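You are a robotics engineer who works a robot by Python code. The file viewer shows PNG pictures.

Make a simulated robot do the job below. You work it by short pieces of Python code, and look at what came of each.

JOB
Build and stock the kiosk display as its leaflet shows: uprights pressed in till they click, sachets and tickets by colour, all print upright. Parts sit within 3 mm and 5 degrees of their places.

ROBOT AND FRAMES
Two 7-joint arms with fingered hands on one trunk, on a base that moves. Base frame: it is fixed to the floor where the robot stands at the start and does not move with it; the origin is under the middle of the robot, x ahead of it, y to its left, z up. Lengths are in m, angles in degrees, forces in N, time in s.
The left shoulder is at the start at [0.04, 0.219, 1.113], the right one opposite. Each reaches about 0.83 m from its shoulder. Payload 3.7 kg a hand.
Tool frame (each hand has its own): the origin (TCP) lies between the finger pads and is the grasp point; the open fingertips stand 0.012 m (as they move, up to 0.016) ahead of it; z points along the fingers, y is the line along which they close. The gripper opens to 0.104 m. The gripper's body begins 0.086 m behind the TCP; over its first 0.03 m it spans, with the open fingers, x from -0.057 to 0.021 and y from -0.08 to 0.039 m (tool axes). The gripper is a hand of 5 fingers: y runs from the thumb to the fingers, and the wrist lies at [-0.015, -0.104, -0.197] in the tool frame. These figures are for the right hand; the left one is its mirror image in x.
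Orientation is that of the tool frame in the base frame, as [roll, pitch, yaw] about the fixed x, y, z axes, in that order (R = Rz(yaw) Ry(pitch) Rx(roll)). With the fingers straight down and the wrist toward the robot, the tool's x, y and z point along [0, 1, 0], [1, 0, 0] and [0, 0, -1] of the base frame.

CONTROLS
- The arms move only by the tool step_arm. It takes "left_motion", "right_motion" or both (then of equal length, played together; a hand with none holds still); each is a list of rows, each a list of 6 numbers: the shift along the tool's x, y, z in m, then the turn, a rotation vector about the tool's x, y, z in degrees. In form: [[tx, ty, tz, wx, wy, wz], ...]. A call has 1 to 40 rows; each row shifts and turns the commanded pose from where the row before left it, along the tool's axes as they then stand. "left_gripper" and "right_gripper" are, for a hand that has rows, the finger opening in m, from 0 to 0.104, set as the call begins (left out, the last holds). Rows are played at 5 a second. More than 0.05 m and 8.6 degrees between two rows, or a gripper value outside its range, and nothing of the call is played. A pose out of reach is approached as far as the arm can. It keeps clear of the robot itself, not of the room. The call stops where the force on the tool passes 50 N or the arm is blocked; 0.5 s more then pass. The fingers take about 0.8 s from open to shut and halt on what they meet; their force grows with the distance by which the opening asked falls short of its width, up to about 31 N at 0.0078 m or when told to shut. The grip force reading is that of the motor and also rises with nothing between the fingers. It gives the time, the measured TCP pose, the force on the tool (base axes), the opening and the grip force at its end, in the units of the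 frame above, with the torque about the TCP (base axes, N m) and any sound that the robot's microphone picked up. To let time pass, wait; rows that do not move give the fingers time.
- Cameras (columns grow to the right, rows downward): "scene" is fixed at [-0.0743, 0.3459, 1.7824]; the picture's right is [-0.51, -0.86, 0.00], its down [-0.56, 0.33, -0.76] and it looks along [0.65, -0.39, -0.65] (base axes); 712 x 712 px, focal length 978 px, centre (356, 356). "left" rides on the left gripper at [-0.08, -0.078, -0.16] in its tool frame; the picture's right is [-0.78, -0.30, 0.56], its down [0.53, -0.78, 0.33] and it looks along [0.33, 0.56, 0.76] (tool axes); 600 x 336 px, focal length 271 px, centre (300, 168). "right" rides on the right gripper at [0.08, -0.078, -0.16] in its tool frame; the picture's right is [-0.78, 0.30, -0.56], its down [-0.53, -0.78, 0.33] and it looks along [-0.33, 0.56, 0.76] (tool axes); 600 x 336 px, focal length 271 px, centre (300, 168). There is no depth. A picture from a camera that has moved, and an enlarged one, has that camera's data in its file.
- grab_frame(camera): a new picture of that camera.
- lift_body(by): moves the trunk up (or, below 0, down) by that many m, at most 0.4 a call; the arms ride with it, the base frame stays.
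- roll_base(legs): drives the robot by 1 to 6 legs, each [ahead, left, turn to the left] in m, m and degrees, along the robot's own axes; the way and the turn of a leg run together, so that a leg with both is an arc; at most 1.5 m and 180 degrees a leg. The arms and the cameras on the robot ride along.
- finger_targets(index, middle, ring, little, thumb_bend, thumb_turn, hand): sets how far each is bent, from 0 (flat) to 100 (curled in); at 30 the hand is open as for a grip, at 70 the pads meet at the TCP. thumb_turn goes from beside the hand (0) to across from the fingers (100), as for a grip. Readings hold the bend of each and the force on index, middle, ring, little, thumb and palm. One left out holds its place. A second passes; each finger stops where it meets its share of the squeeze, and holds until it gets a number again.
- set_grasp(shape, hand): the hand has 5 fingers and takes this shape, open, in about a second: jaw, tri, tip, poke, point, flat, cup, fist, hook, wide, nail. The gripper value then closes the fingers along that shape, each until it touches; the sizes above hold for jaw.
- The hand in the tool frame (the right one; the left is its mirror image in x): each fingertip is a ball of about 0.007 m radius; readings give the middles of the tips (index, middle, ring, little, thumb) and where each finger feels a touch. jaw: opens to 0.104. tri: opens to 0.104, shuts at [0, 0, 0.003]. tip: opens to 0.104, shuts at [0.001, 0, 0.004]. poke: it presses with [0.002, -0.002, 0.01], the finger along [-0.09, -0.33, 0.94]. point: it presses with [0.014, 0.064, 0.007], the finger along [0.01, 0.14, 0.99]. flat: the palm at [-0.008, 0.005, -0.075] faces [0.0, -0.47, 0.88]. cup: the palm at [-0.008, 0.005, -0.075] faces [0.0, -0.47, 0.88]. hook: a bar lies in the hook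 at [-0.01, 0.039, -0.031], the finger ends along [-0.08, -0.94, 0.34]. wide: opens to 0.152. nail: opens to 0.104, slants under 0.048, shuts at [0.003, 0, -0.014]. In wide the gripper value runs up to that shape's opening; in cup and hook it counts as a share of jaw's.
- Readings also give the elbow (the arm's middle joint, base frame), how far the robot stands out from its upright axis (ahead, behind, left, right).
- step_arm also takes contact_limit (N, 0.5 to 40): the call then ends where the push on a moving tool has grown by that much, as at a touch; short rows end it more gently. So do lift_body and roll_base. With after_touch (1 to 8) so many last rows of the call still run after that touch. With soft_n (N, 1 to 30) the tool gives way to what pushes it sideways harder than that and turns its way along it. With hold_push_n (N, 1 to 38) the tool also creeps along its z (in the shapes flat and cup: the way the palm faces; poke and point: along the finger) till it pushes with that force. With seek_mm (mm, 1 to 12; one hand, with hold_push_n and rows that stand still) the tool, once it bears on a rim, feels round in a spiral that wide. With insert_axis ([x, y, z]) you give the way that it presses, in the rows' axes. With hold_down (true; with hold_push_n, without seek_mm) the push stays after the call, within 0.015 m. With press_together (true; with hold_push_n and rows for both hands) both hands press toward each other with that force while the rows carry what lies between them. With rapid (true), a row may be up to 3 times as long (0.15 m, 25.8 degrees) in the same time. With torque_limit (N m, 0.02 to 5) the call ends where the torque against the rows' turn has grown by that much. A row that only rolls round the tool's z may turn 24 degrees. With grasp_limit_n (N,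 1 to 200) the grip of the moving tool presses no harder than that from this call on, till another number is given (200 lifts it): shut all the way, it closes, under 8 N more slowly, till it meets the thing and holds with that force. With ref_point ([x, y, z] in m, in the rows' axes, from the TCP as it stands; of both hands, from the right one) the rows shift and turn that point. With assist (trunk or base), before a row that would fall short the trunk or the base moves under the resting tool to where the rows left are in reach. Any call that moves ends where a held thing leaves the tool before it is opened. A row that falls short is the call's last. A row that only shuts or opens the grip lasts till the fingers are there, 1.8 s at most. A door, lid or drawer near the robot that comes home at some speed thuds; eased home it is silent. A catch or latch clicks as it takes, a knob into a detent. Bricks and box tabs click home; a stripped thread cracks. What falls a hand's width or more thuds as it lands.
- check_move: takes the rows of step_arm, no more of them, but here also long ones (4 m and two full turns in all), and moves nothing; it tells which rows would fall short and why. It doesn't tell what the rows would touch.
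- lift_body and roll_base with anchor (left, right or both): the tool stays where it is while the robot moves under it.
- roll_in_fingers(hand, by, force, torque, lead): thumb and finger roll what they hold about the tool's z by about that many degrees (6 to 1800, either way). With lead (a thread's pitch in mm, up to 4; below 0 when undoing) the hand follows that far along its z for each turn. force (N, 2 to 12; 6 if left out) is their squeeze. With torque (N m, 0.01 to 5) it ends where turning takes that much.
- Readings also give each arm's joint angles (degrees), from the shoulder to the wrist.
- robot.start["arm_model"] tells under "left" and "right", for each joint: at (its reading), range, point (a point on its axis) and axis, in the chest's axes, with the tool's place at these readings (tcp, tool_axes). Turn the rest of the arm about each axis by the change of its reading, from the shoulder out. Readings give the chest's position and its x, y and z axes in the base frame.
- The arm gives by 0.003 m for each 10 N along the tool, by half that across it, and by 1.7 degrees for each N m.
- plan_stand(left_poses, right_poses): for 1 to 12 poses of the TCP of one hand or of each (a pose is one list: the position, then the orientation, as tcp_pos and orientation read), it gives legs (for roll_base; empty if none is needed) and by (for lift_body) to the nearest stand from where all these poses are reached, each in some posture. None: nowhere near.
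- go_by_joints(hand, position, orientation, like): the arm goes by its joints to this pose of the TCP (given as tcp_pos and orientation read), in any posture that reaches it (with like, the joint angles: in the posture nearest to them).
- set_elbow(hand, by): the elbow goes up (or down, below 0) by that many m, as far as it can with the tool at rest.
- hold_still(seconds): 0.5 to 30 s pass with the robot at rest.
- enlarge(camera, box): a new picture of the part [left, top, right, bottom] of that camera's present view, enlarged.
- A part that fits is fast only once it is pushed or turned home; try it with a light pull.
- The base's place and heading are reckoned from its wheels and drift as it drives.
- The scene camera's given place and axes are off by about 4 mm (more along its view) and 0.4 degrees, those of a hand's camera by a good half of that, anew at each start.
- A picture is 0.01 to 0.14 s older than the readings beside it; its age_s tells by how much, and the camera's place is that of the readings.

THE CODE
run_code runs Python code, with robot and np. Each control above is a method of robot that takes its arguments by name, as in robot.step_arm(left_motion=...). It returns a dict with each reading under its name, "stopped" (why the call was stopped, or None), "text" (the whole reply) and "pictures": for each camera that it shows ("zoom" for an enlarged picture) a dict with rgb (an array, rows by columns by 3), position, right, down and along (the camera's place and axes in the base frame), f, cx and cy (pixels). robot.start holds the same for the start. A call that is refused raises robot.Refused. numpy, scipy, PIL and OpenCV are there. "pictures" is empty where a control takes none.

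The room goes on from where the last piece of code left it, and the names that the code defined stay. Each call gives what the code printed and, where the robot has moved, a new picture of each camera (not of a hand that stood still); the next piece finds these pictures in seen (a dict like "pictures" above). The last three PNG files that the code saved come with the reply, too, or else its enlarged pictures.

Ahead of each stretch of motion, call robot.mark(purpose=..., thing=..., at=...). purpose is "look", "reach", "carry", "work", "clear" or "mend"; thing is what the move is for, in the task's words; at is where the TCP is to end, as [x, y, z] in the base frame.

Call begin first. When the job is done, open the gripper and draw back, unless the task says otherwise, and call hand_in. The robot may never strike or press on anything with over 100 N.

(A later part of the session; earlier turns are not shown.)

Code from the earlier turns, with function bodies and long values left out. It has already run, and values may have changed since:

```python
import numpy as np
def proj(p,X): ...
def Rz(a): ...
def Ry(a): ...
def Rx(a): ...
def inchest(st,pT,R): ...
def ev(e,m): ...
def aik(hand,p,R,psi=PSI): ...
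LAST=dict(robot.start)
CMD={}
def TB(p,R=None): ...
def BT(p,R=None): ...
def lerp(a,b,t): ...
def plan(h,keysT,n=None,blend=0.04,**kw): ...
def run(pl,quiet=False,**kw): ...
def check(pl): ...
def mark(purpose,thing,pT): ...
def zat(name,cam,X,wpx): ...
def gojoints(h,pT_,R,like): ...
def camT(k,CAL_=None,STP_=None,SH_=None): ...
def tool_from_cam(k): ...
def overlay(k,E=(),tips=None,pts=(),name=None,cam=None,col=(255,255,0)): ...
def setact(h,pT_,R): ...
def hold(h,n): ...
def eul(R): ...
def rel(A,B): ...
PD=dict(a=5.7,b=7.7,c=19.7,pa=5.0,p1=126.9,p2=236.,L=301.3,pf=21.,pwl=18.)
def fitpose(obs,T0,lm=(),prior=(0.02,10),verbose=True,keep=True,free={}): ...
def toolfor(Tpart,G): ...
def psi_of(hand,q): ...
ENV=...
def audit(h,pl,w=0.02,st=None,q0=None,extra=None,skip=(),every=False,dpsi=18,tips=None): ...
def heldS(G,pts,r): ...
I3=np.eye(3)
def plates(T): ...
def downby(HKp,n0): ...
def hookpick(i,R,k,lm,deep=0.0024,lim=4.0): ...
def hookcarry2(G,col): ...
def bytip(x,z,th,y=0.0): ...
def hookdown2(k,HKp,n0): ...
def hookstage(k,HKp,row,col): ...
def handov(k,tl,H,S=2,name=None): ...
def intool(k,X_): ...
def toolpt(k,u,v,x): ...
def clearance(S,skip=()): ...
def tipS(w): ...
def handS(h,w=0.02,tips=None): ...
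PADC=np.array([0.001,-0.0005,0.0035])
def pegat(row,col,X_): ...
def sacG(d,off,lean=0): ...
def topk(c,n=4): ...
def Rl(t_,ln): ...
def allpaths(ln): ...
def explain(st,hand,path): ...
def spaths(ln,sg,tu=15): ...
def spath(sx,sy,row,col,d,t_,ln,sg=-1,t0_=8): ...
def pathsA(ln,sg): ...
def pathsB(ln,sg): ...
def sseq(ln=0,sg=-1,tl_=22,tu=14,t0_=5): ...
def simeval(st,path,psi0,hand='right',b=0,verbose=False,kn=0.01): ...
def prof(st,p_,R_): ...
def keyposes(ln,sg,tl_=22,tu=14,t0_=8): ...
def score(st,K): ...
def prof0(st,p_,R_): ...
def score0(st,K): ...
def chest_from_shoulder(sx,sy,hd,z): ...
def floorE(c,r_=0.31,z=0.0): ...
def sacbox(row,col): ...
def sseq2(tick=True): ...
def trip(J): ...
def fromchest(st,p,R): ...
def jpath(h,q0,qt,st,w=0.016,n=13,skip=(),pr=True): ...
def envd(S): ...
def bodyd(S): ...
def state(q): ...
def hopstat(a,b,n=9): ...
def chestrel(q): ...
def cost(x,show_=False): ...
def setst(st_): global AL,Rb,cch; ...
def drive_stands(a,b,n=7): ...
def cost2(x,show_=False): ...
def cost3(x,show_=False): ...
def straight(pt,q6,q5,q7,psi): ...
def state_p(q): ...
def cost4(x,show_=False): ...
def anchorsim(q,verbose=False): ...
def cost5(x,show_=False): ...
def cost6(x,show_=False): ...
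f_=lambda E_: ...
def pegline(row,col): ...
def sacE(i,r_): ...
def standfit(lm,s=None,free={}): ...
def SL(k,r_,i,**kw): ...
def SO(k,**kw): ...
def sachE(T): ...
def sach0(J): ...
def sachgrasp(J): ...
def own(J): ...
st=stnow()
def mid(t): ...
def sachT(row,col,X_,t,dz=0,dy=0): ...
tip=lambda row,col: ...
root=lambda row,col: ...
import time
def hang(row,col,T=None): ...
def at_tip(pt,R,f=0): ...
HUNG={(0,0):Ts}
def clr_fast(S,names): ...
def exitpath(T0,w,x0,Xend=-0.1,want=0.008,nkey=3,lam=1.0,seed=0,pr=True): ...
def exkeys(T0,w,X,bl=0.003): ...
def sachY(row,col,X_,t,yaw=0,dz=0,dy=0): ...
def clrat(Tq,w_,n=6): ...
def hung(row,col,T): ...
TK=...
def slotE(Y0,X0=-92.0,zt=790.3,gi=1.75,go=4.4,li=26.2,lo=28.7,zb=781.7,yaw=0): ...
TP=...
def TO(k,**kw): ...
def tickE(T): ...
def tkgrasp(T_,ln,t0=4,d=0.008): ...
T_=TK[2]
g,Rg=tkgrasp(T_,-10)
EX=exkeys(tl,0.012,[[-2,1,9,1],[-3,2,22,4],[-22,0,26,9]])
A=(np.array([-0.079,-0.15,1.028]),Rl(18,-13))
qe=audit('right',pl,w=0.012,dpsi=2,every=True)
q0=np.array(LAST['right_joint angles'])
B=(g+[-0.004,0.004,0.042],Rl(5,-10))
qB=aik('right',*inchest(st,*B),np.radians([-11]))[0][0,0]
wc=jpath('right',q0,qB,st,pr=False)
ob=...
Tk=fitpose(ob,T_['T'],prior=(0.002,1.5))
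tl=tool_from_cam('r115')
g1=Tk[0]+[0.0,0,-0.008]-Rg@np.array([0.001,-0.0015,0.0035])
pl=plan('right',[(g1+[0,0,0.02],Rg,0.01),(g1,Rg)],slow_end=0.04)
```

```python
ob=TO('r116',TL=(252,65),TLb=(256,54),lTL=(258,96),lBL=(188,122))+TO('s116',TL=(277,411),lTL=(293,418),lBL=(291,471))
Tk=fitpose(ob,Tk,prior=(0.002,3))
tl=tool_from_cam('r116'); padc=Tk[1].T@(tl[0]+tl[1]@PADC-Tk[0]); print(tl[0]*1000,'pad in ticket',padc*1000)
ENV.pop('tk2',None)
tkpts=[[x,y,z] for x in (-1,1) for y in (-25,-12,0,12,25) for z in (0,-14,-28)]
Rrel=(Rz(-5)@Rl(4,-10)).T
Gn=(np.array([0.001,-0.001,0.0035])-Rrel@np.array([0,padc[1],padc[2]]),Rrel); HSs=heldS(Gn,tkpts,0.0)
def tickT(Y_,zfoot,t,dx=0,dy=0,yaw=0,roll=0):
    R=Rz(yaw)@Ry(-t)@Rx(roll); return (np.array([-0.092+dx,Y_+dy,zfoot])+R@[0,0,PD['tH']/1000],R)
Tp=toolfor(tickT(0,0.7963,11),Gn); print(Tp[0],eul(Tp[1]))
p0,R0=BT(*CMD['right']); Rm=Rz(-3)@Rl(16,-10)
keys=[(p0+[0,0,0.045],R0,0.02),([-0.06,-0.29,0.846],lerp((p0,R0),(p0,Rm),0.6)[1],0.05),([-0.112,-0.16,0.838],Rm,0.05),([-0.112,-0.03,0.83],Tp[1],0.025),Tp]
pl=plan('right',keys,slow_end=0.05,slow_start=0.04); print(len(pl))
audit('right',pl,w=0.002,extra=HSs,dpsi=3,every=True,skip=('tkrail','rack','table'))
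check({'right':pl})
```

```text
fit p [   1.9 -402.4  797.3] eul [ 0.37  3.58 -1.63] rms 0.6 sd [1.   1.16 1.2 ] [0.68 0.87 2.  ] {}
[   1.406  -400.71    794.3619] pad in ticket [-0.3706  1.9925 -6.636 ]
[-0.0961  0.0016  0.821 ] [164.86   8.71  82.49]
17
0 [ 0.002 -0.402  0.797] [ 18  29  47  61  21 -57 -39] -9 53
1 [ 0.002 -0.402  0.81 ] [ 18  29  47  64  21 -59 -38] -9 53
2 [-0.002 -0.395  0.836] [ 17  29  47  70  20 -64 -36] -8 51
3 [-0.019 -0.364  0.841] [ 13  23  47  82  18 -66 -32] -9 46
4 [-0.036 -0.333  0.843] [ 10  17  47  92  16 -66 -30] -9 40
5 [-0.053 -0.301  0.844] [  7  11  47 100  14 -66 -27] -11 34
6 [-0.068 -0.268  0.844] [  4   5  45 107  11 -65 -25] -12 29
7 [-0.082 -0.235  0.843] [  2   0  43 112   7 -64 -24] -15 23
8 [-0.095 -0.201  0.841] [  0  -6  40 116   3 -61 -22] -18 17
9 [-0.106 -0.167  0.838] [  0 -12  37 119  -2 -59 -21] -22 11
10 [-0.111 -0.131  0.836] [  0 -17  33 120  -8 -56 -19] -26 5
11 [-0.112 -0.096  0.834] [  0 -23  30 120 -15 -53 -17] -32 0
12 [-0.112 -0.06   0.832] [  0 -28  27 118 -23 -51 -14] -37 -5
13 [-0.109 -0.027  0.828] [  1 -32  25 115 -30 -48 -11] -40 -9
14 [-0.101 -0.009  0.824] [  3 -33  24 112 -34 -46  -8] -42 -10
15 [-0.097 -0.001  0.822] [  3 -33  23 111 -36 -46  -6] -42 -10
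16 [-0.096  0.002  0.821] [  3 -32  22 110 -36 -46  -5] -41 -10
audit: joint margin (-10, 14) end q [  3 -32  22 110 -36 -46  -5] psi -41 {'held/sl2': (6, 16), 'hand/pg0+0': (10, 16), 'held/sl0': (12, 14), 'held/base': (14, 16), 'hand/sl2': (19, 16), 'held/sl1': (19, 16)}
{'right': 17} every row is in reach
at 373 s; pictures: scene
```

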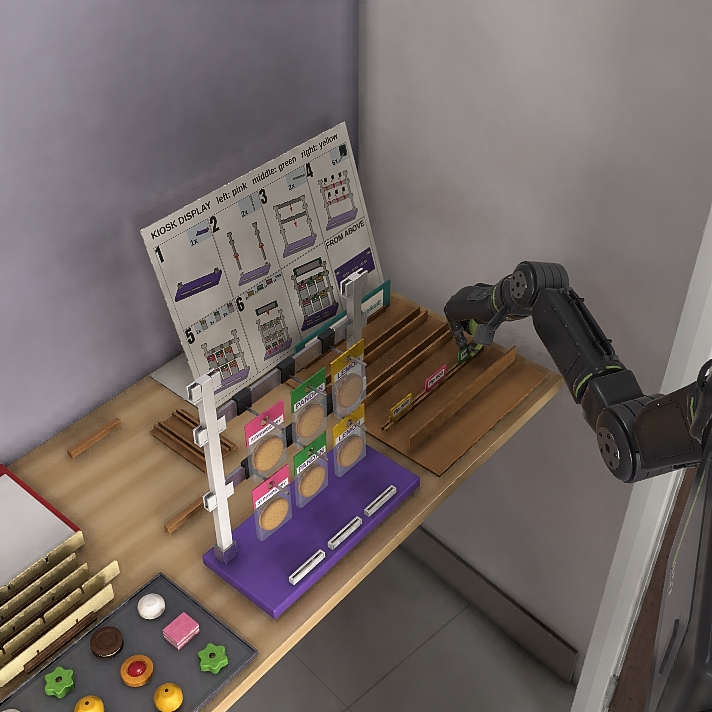

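```python
mark('carry','green ticket',toolfor(tickT(0,0.7817,5),Gn)[0])
r=run({'right':pl}); print(psi_of('right',LAST['right_joint angles']))
def tkshots(n,Y_):
    zat('r%d'%n,'right',[-0.093,Y_+0.004,0.80],110); zat('s%d'%n,'scene',[-0.093,Y_,0.80],70); zat('l%d'%n,'left',[-0.093,Y_,0.80],70)
tkshots(117,0)
```

```text
t 376.8 stopped: None
right T [-96.    6.7 821.4] err [0.1 5.2 0.4] [ 0.01  0.03 -0.23] F [ 0.   0.1 -0.4] w 0.0 g 3.6 ff [3.9, 0.0, 0.0, 0.1, 4.0, 0.1]
   q [1.2, 11.6, -15.5, 110.8, -29.5, -75.4, 41.7] elbow [-0.469 -0.144  0.91 ]
right_touch [[0.0015, 0.0002, 0.0049], None, None, None, [0.0005, -0.0017, 0.004]]
16.79526913443157
at 377 s; pictures: scene, right, 1026_zoom.png, 1028_zoom.png, 1030_zoom.png
```

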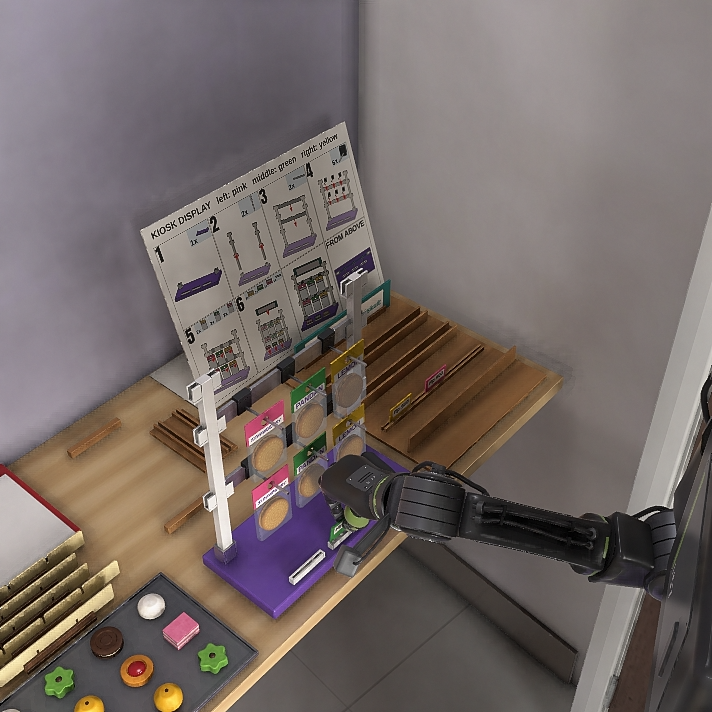

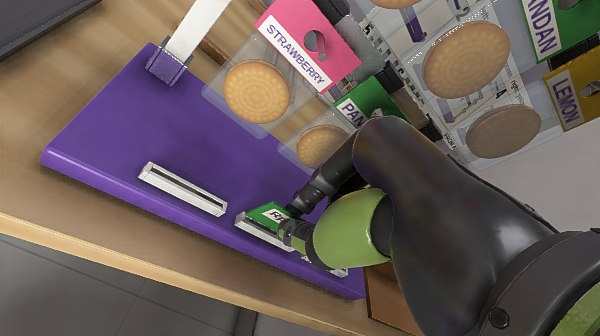

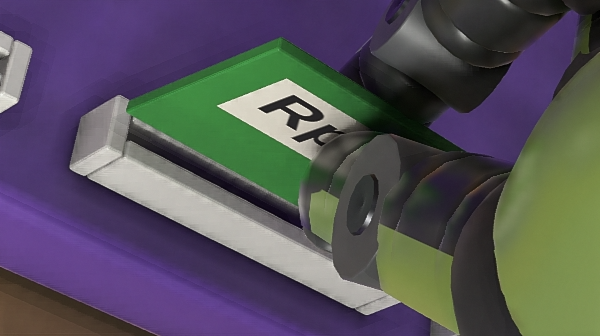

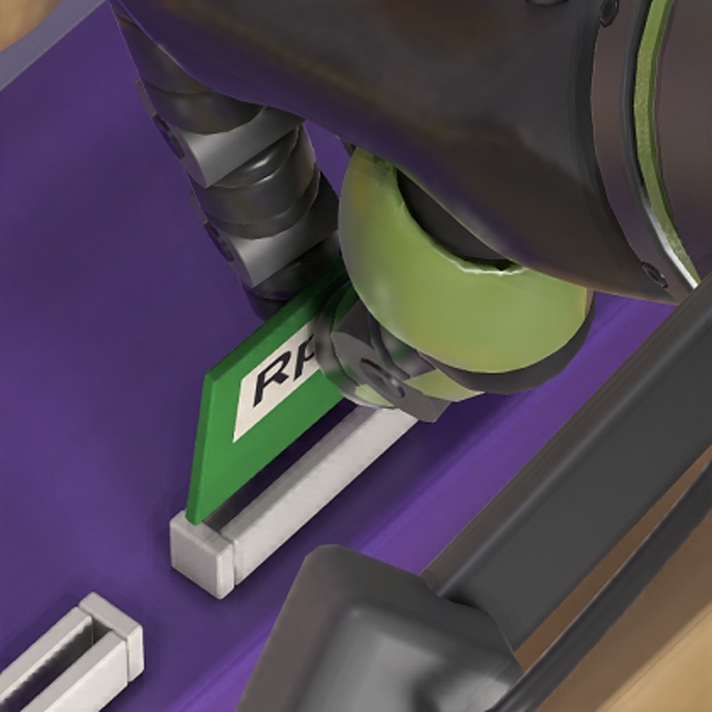

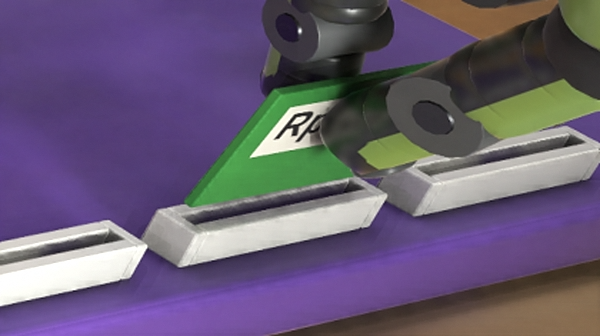

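```python
def SLM(k,Y_,**kw):
    C={'tbl':(4.3,28.6,790.2),'tfl':(-4.3,28.6,790.2),'bfl':(-4.3,28.6,781.8),'tbr':(4.3,-28.6,790.2),'tfr':(-4.3,-28.6,790.2),'bfr':(-4.3,-28.6,781.8),'bbl':(4.3,28.6,781.8)}
    return [(k,[-92+C[n][0],Y_+C[n][1],C[n][2]],*uv) for n,uv in kw.items()]
def fit2(ob,T0,lm,prior=(0.005,8),free={}):
    sv={k:PD[k] for k in free}; T=fitpose(ob,T0,lm=lm,prior=prior,free=free,verbose=False)
    rr=[proj(camT(k),T[0]+T[1]@ev(pt,PD))-[u,v] for k,pt,u,v in ob]+[proj(camT(k),np.array(e)/1000)-[u,v] for k,e,u,v in lm]
    print('fit',(T[0]*1000).round(1),eul(T[1]),'rms %.1f'%np.sqrt(np.mean(np.square(rr))),{k:round(float(PD[k]),1) for k in free})
    for o,e in zip(list(ob)+list(lm),rr):
        if np.abs(e).max()>4: print('   ',o,e.round(1))
    return T
def foot(T,Y_):
    o=[(T[0]+T[1]@np.array([0,s*PD['tw'],-PD['tH']])/1000)*1000-[-92,Y_,790.3] for s in (1,-1)]; print('foot L',(o[0]-[0,25,0]).round(2),'R',(o[1]+[0,25,0]).round(2))
PD.update(u1=0.,u2=-10.,u3=-20.)
ob=TO('s117',TL=(211,378),BL=(196,525),BLb=(186,518),lTL=(242,378),lBL=(232,443))+TO('r117',TL=(278,48),TLb=(281,37),BL=(127,111),lTL=(287,78),lBL=(218,105))+TO('l117',TL=(282,93),TLb=(273,90),BL=(196,206),BLb=(186,203),lTL=(290,107),lBL=(251,157))
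ob+=[('s117','-tt,u1,-tH',340,405),('r117','-tt,u2,-tH',297,208),('l117','-tt,u3,-tH',350,177)]
lm=SLM('s117',0,tbl=(170,520),tfl=(219,556),bfl=(221,600))+SLM('s117',72,tbr=(92,591),tfr=(143,627))+SLM('r117',0,tbl=(120,94),tfl=(81,117),bfl=(69,170))+SLM('l117',0,tbl=(158,209),tfl=(197,234),bfl=(180,268),tfr=(388,195))+SLM('l117',-72,tfl=(433,184))+SLM('l117',72,tfr=(149,245),tbr=(108,221))
Tk=fit2(ob,tickT(0,0.7963,11),lm,free=dict(tH=5,u1=30,u2=30,u3=30)); foot(Tk,0)
for k in ('r117','s117','l117'): overlay(k,tickE(Tk)+slotE(0))
```

```text
fit [-97.1   5.1 826.7] [ 0.22 -6.55 -1.19] rms 4.7 {'tH': 31.1, 'u1': -0.9, 'u2': -6.8, 'u3': -20.4}
    ('s117', '-tt,tw,0', 211, 378) [6.8 1.8]
    ('r117', '-tt,tw,-tH', 127, 111) [-4.3 -1.9]
    ('r117', [-87.7, 28.6, 790.2], 120, 94) [-5.3 -5.6]
    ('r117', [-96.3, 28.6, 790.2], 81, 117) [21.2 25.9]
    ('r117', [-96.3, 28.6, 781.8], 69, 170) [-4.3 -7. ]
foot L [-1.07  5.09  5.65] R [-2.09  5.1   5.46]
at 377 s; pictures: ov_r117.png, ov_s117.png, ov_l117.png
```

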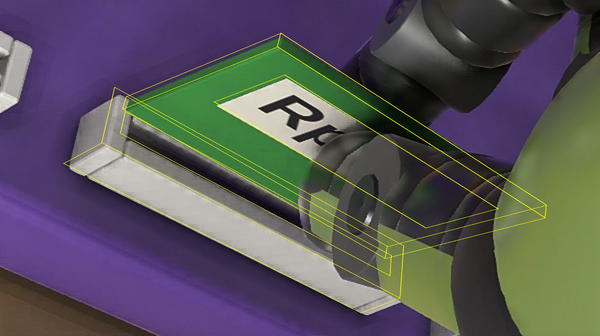

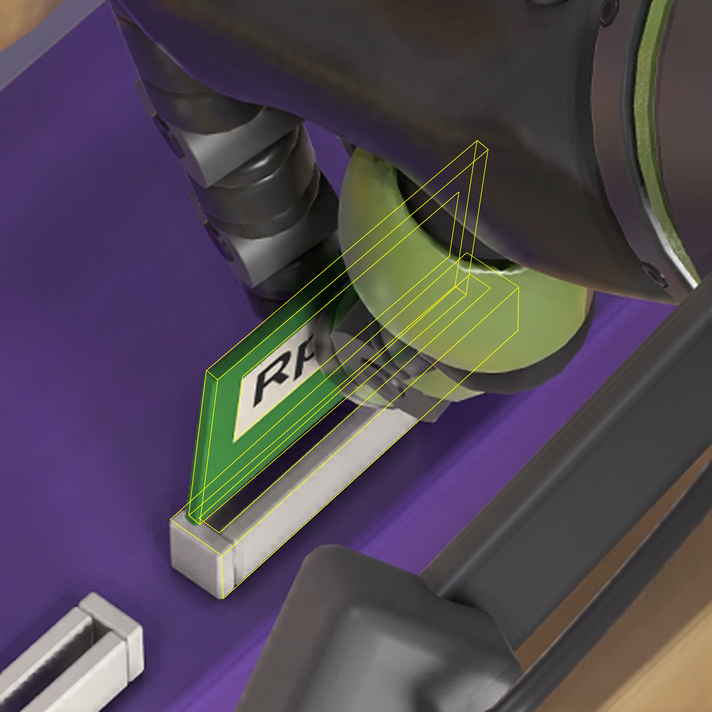

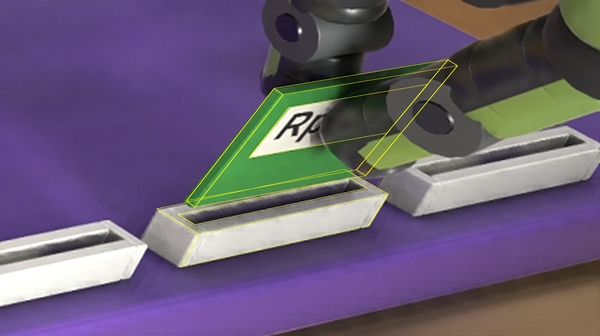

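```python
lm=SLM('s117',0,tbl=(170,520),tfl=(219,556),bfl=(221,600))+SLM('s117',72,tbr=(92,591),tfr=(143,627))+SLM('r117',0,tbl=(120,93),tfl=(105,147),bfl=(67,170))+SLM('l117',0,tbl=(158,209),tfl=(197,234),bfl=(180,268),tfr=(388,195))+SLM('l117',-72,tfl=(433,184))+SLM('l117',72,tfr=(149,245),tbr=(108,221))
ob[0]=('s117',TP['TL'],215,379)
Tk=fit2(ob,tickT(0,0.7963,11),lm,free=dict(tH=5,u1=30,u2=30,u3=30)); foot(Tk,0)
tl=tool_from_cam('r117'); print(tl[0]*1000,eul(tl[1])); Gk=rel(tl,Tk); print(Tk[1].T@(tl[0]+tl[1]@PADC-Tk[0])*1000)
print(LAST['text'])
```

```text
fit [-97.4   5.7 827.2] [ 0.08 -6.7  -1.32] rms 1.2 {'tH': 31.0, 'u1': -1.2, 'u2': -5.9, 'u3': -20.1}
foot L [-1.23  5.64  6.12] R [-2.37  5.65  6.05]
[-95.834    5.217  821.4625] [164.81   8.68  82.44]
[ 0.971  -0.0341 -9.5301]
time_s: 376.8
left_tcp_pos: [0.3811, 0.3767, 0.9554]
left_orientation: [146.4, 42.2, 87.7]
left_contact_force: [-0.9, -0.8, -0.7]
left_ft_torque: [0.0, 0.0, 0.04]
left_width: 0.0152
left_grip_force: 0.1
left_shape: jaw
left_bend: [64.0, 64.0, 65.0, 64.0, 65.0, 100.0]
left_finger forces: [0.0, 0.0, 0.0, 0.0, 0.0, 0.1]
left_fingertips: [[-0.0064, 0.0151, 0.0038], [0.0117, 0.0158, 0.0022], [0.0268, 0.0139, 0.0001], [0.043, 0.0172, -0.0135], [-0.0003, -0.0161, 0.0033]]
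left_joint angles: [41.7, 56.6, -53.8, 78.0, 148.3, -38.3, -46.2]
left_elbow: [-0.0665, 0.334, 1.0904]
right_tcp_pos: [0.6272, -0.0568, 0.8214]
right_orientation: [164.9, 8.7, 101.0]
right_contact_force: [0.0, 0.1, -0.4]
right_ft_torque: [0.0, 0.0, -0.05]
right_width: 0.0
right_grip_force: 3.6
right_shape: tip
right_bend: [68.0, 98.0, 99.0, 100.0, 70.0, 100.0]
right_finger forces: [3.9, 0.0, 0.0, 0.1, 4.0, 0.1]
right_fingertips: [[0.0016, 0.0051, 0.0035], [-0.0093, -0.004, -0.0556], [-0.025, -0.0066, -0.0622], [-0.0357, -0.0063, -0.0685], [-0.0007, -0.0082, 0.0032]]
right_touch: [[0.0015, 0.0002, 0.0049], -, -, -, [0.0005, -0.0017, 0.004]]
right_joint angles: [1.2, 11.6, -15.5, 110.8, -29.5, -75.4, 41.7]
right_elbow: [0.3225, -0.3196, 0.91]
right joints allow a turn about the tool's z of: [50.0, -260.0]
trunk travel left (down, up): [-0.46, 0.011]
robot x, y, heading: [0.1004, -0.1386, 39.1]
stands out: [0.609, 0.298, 0.548, 0.339]
chest position: [0.0975, -0.1433, 1.222]
chest axes: [[0.7763, 0.6303, -0.0017], [-0.6303, 0.7763, -0.0011], [0.0006, 0.0019, 1.0]]
at 377 s; pictures: none, as the robot has not moved
```

```python
setact('right',*tl)
Tq=toolfor(tickT(0,0.7921,6.7),Gk); print(clrat(Tq,0.002))
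mark('carry','green ticket',Tq[0]+[0.001,0,-0.01])
r=run({'right':plan('right',[Tq],n=3)}); tkshots(118,0)
```

```text
{'pg0+0': 8, 'sl2': 14, 'base': 22, 'sb0+0': 26, 'pg0-1': 33, 'sc0+0': 34}
t 378.6 stopped: None
right T [-93.8  -0.2 816.9] err [ 0.2  0.2 -0.3] [-0.03  0.11  0.  ] F [ 0.9 -0.2  1.3] w 0.0 g 3.7 ff [4.2, 0.1, 0.0, 0.1, 4.2, 0.0]
   q [0.6, 13.0, -14.8, 110.6, -27.8, -73.6, 41.0] elbow [-0.466 -0.151  0.913]
right_touch [[0.0009, 0.0006, 0.0038], None, None, None, [0.0013, -0.0023, 0.004]]
at 379 s; pictures: scene, right, 1034_zoom.png, 1036_zoom.png, 1038_zoom.png
```

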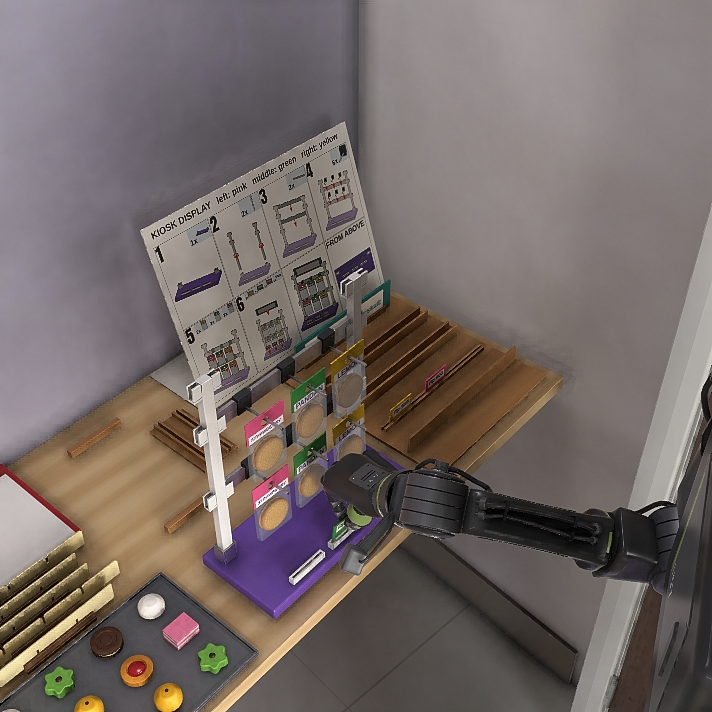

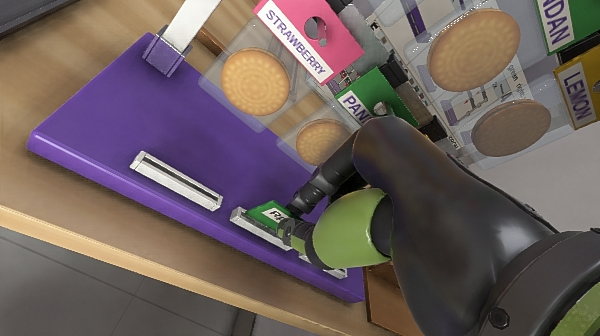

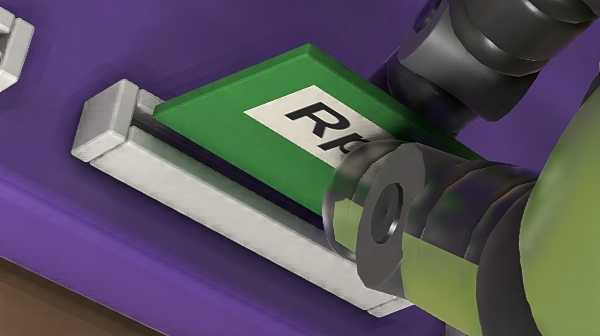

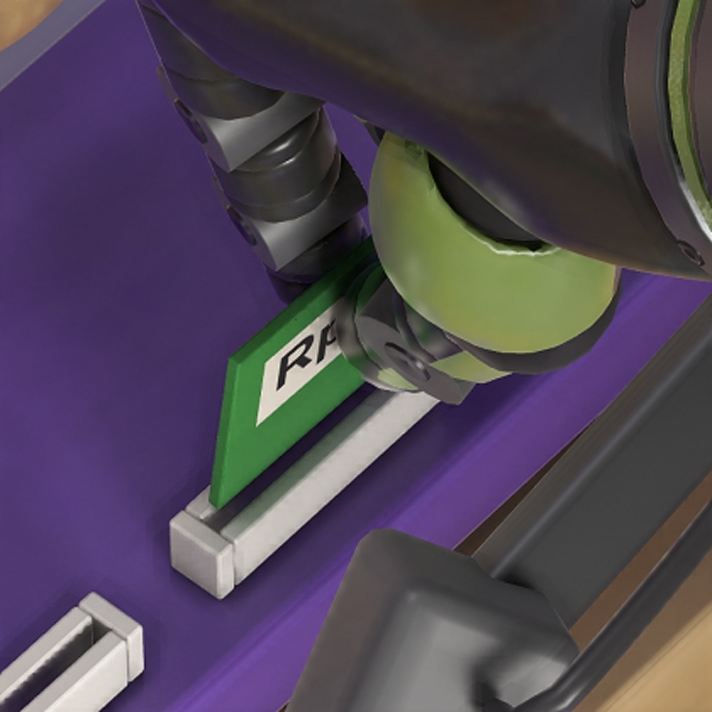

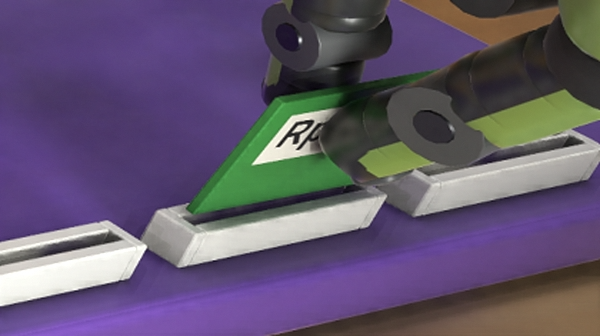

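```python
ob=TO('s118',TL=(238,360),BL=(219,509),BLb=(209,502),lTL=(266,362),lBL=(256,426))+TO('r118',TL=(305,54),TLb=(308,43),BL=(153,115),lTL=(314,85),lBL=(244,111))+TO('l118',TL=(284,100),TLb=(275,97),BL=(197,215),BLb=(187,212),lTL=(292,114),lBL=(253,164))
ob+=[('s118','-tt,u1,-tH',360,388),('r118','-tt,u2,-tH',320,214),('l118','-tt,u3,-tH',352,184)]
lm=SLM('s118',0,tbl=(170,520),tfl=(219,556),bfl=(221,600))+SLM('s118',72,tbr=(92,591),tfr=(143,627))+SLM('r118',0,tbl=(125,77),tfl=(108,131),bfl=(68,154))+SLM('l118',0,tbl=(158,209),tfl=(197,234),bfl=(180,268),tfr=(388,195))+SLM('l118',-72,tfl=(433,184))+SLM('l118',72,tfr=(149,245),tbr=(108,221))
Tk=fit2(ob,tickT(0,0.792,7),lm,free=dict(u1=30,u2=30,u3=30)); foot(Tk,0)
tl=tool_from_cam('r118'); print(tl[0]*1000,eul(tl[1])); Gk=rel(tl,Tk)
for k in ('r118','s118','l118'): overlay(k,tickE(Tk)+slotE(0))
```

```text
fit [-94.8  -1.3 822.2] [ 0.67 -6.48 -0.46] rms 1.5 {'u1': -1.3, 'u2': -5.9, 'u3': -22.1}
    ('l118', 'tt,tw,-tH', 187, 212) [ 1.3 -4.5]
foot L [ 0.85 -0.94  1.41] R [ 0.52 -0.94  0.83]
[-93.8903  -1.7    817.044 ] [165.     9.02  83.77]
at 379 s; pictures: ov_r118.png, ov_s118.png, ov_l118.png
```

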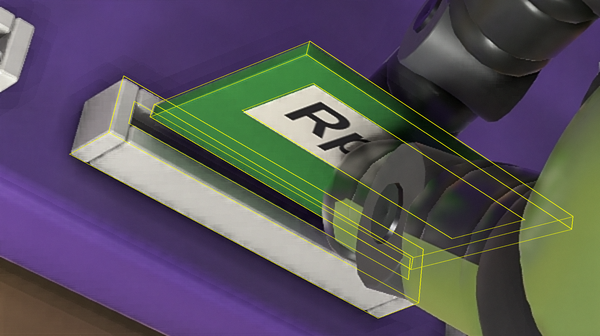

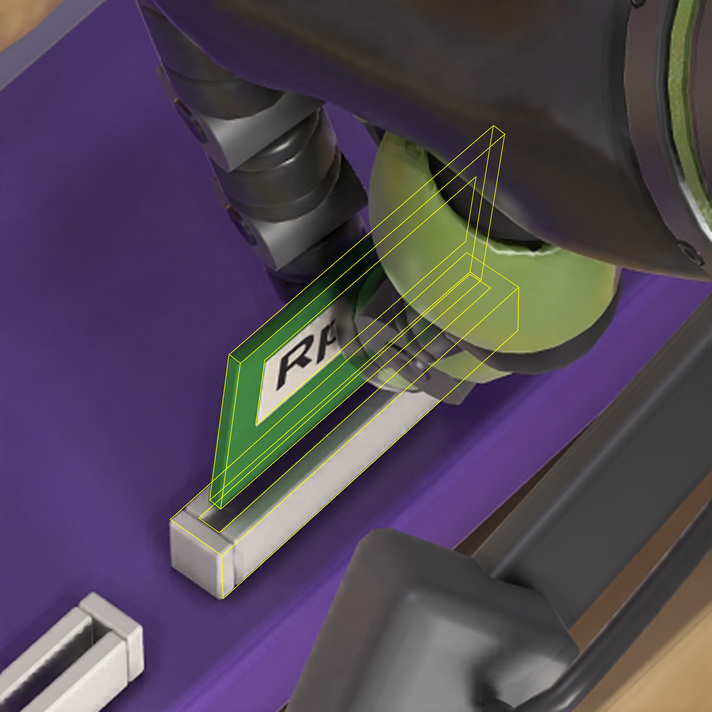

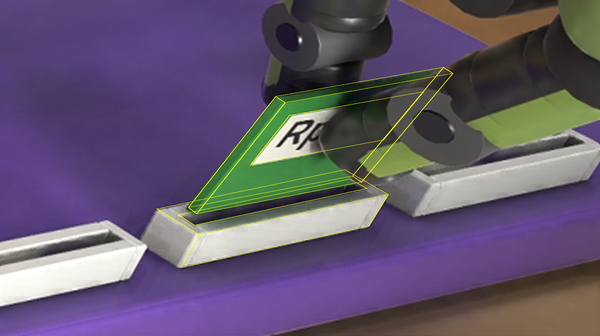

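```python
setact('right',*tl)
pl=[TB(*toolfor(tickT(0,z,6.5,dx=dx,dy=0.0),Gk)) for z,dx in ((0.7915,-0.0001),(0.7907,-0.0001),(0.7893,0.0),(0.7873,0.0002))]
r=run({'right':pl},contact_limit=3.5); tkshots(119,0)
```

```text
t 379.7 stopped: None
right T [-94.2  -1.2 812.4] err [ 0.2 -0.7 -0.5] [ 0.35 -0.35 -0.02] F [-0.4 -0.5 -0.3] w 0.0 g 3.8 ff [4.1, 0.0, 0.1, 0.0, 4.2, 0.1]
   q [0.2, 13.1, -15.1, 110.0, -28.4, -72.6, 41.3] elbow [-0.473 -0.154  0.913]
right_touch [[0.0011, 0.0005, 0.0046], None, None, None, [0.0011, -0.0017, 0.0038]]
at 380 s; pictures: scene, right, 1042_zoom.png, 1044_zoom.png, 1046_zoom.png
```

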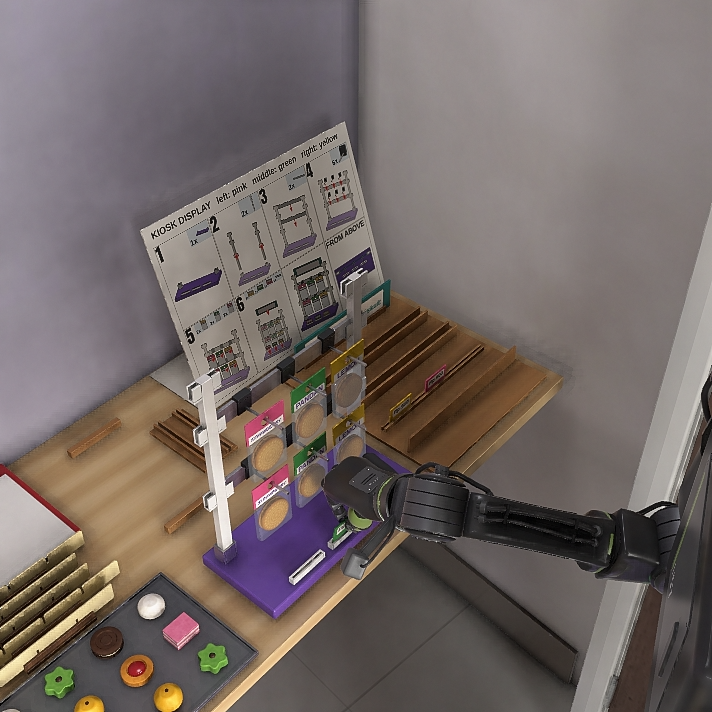

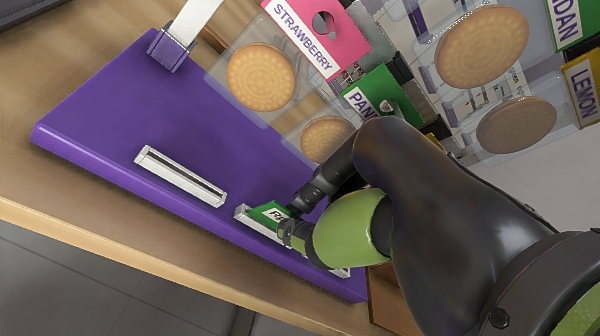

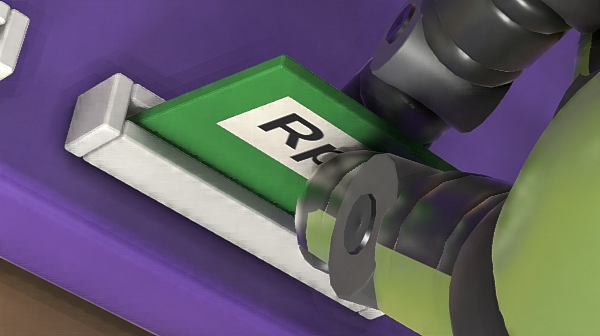

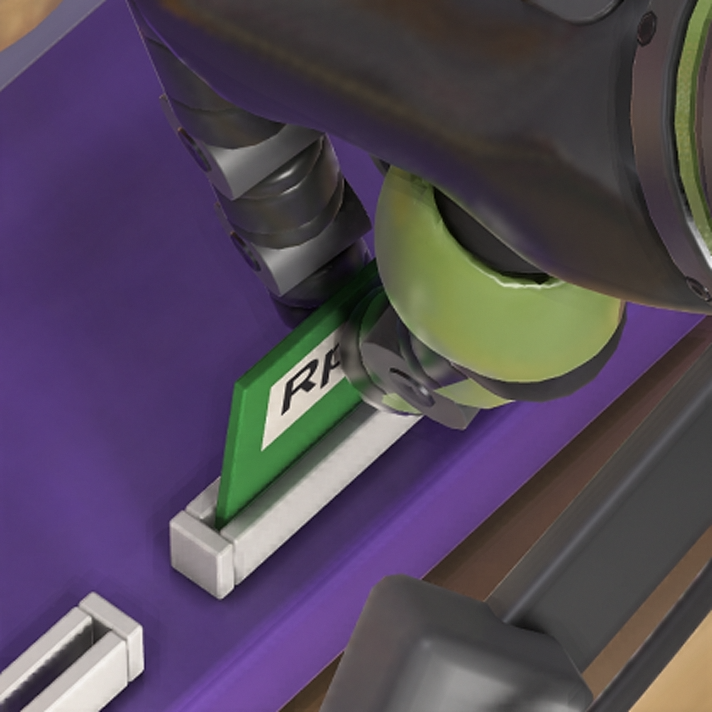

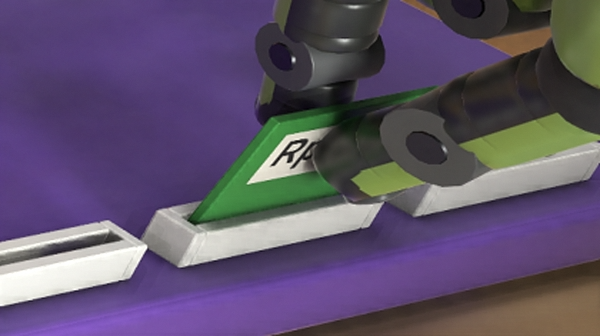

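```python
p1,R1=BT(*CMD['right']); pc=p1+R1@PADC
def about(pc0,R0,d,dR): R=dR@R0; return (pc0+np.array(d)/1000-R@PADC,R)
ks=[about(pc,R1,[0.6,0.2,-2],I3),about(pc,R1,[1.3,0.3,-4],Ry(0.7)),about(pc,R1,[2.1,0.3,-5.3],Ry(1.4)),about(pc,R1,[2.6,0.3,-5.9],Ry(2))]
print(clrat(ks[-1],0.012))
mark('carry','green ticket',ks[-1][0])
r=run({'right':[TB(*k) for k in ks]},contact_limit=3.5); tkshots(120,0)
```

```text
{'sl2': 5, 'pg0+0': 7, 'base': 11, 'sb0+0': 19, 'table': 28, 'sb0+1': 29}
t 380.9 stopped: None
right T [-91.   -0.  807.7] err [0.7 0.2 0.7] [ 0.16 -0.25  0.12] F [0.1 0.2 0.9] w 0.0 g 3.9 ff [4.3, 0.0, 0.1, 0.0, 4.6, 0.1]
   q [1.6, 13.0, -14.7, 108.5, -26.2, -73.8, 39.8] elbow [-0.463 -0.15   0.914]
right_touch [[0.0013, 0.0, 0.0032], None, None, None, [0.0003, -0.0019, 0.0039]]
at 381 s; pictures: scene, right, 1050_zoom.png, 1052_zoom.png, 1054_zoom.png
```

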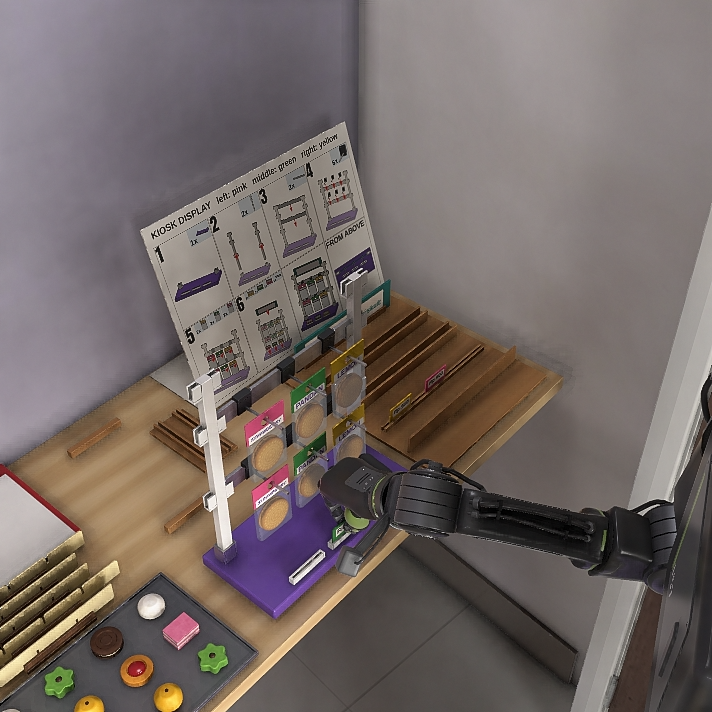

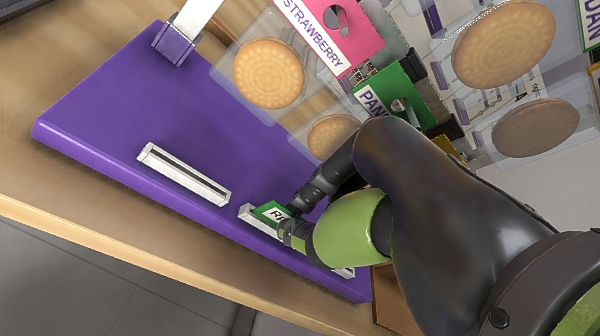

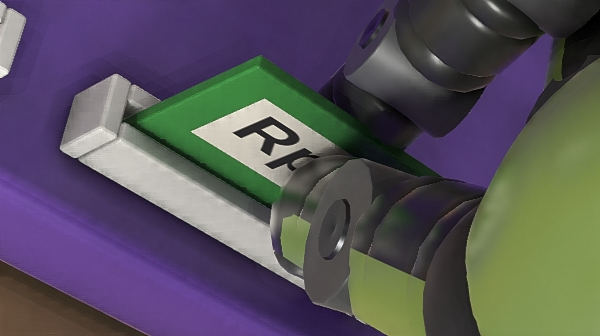

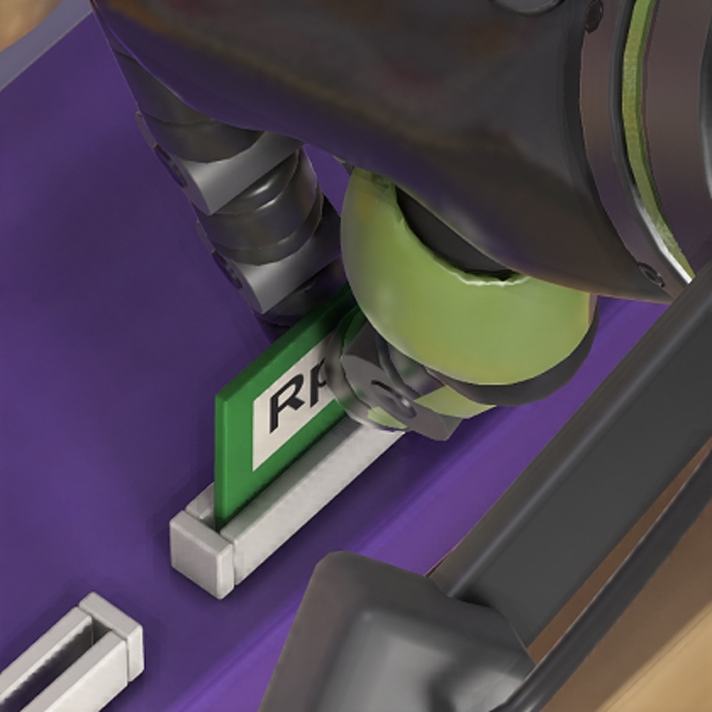

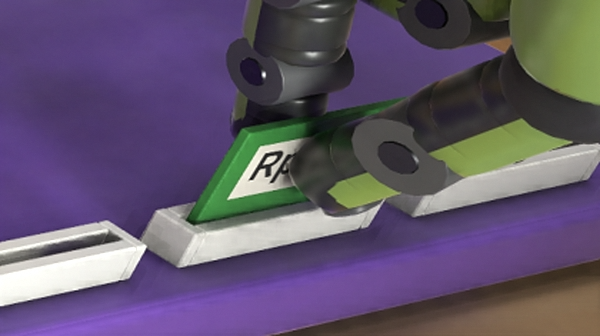

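```python
PD.update(u1=-22.,u2=-22.,u3=-22.,u4=0.,u5=0.)
ob=TO('s120',TL=(225,400),TLb=(215,394),lTL=(254,402),lBL=(252,471))+TO('r120',TL=(259,66),TLb=(262,55),lTL=(264,98),lBL=(191,131))+TO('l120',TL=(252,131),TLb=(243,128),lTL=(260,145),lBL=(227,199))
ob+=[('s120','-tt,tw,u1',226,518),('r120','-tt,tw,u2',130,123),('l120','-tt,tw,u3',198,222),('l120','-tt,u4,0',390,103)]
lm=SLM('s120',0,tbl=(170,520),tfl=(219,556),bfl=(221,600))+SLM('s120',72,tbr=(92,591),tfr=(143,627))+SLM('r120',0,tbl=(116,72),tfl=(97,127),bfl=(58,151))+SLM('l120',0,tbl=(158,209),tfl=(197,234),bfl=(180,268))+SLM('l120',72,tfr=(149,245),tbr=(108,221))
Tk=fit2(ob,tickT(0,0.782,0),lm,free=dict(u1=30,u2=30,u3=30,u4=30)); foot(Tk,0)
tl=tool_from_cam('r120'); print(tl[0]*1000,eul(tl[1]))
for k in ('r120','s120','l120'): overlay(k,tickE(Tk)+slotE(0))
```

```text
fit [-92.   -1.1 813.1] [ 0.98 -0.64  1.05] rms 1.2 {'u1': -22.6, 'u2': -23.5, 'u3': -23.3, 'u4': -18.0}
foot L [-0.13 -0.55 -7.77] R [ 0.8  -0.54 -8.63]
[-91.3083  -2.0703 806.625 ] [166.94   9.78  84.65]
at 381 s; pictures: ov_r120.png, ov_s120.png, ov_l120.png
```

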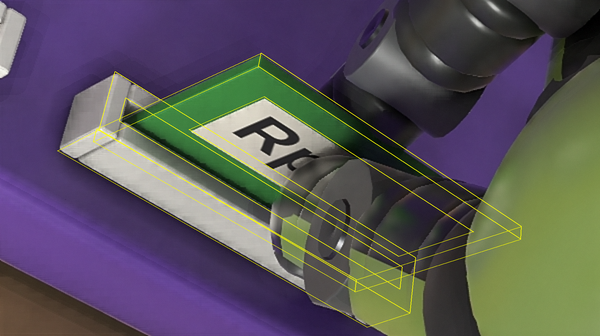

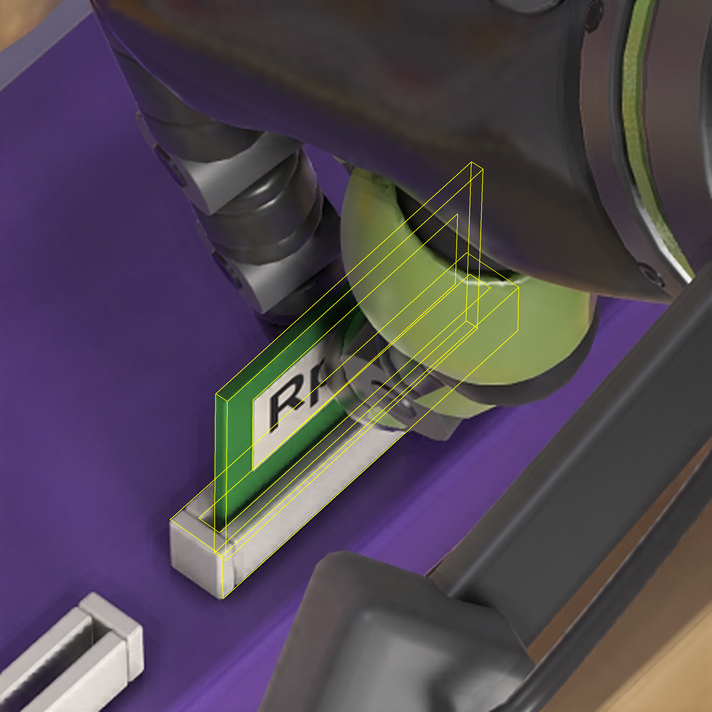

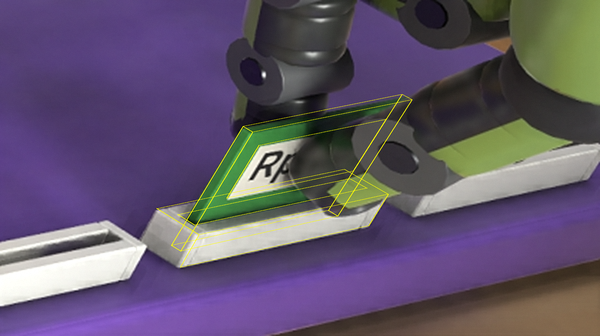

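```python
setact('right',*tl)
mark('clear','green ticket',tl[0]+[-0.02,-0.02,0.03])
r=run({'right':hold('right',3)},right_gripper=0.012); time.sleep(0.6); tkshots(121,0)
```

```text
t 382.6 stopped: None
right T [-91.   -0.  807.3] err [0.3 2.  0.7] [ 0.06 -0.24 -0.05] F [ 0.1  0.2 -0.3] w 0.0112 g 0.1 ff [0.0, 0.1, 0.0, 0.0, 0.1, 0.1]
   q [1.5, 13.0, -14.7, 108.5, -26.3, -73.7, 39.8] elbow [-0.463 -0.15   0.914]
at 383 s; pictures: scene, right, 1058_zoom.png, 1060_zoom.png, 1062_zoom.png
```

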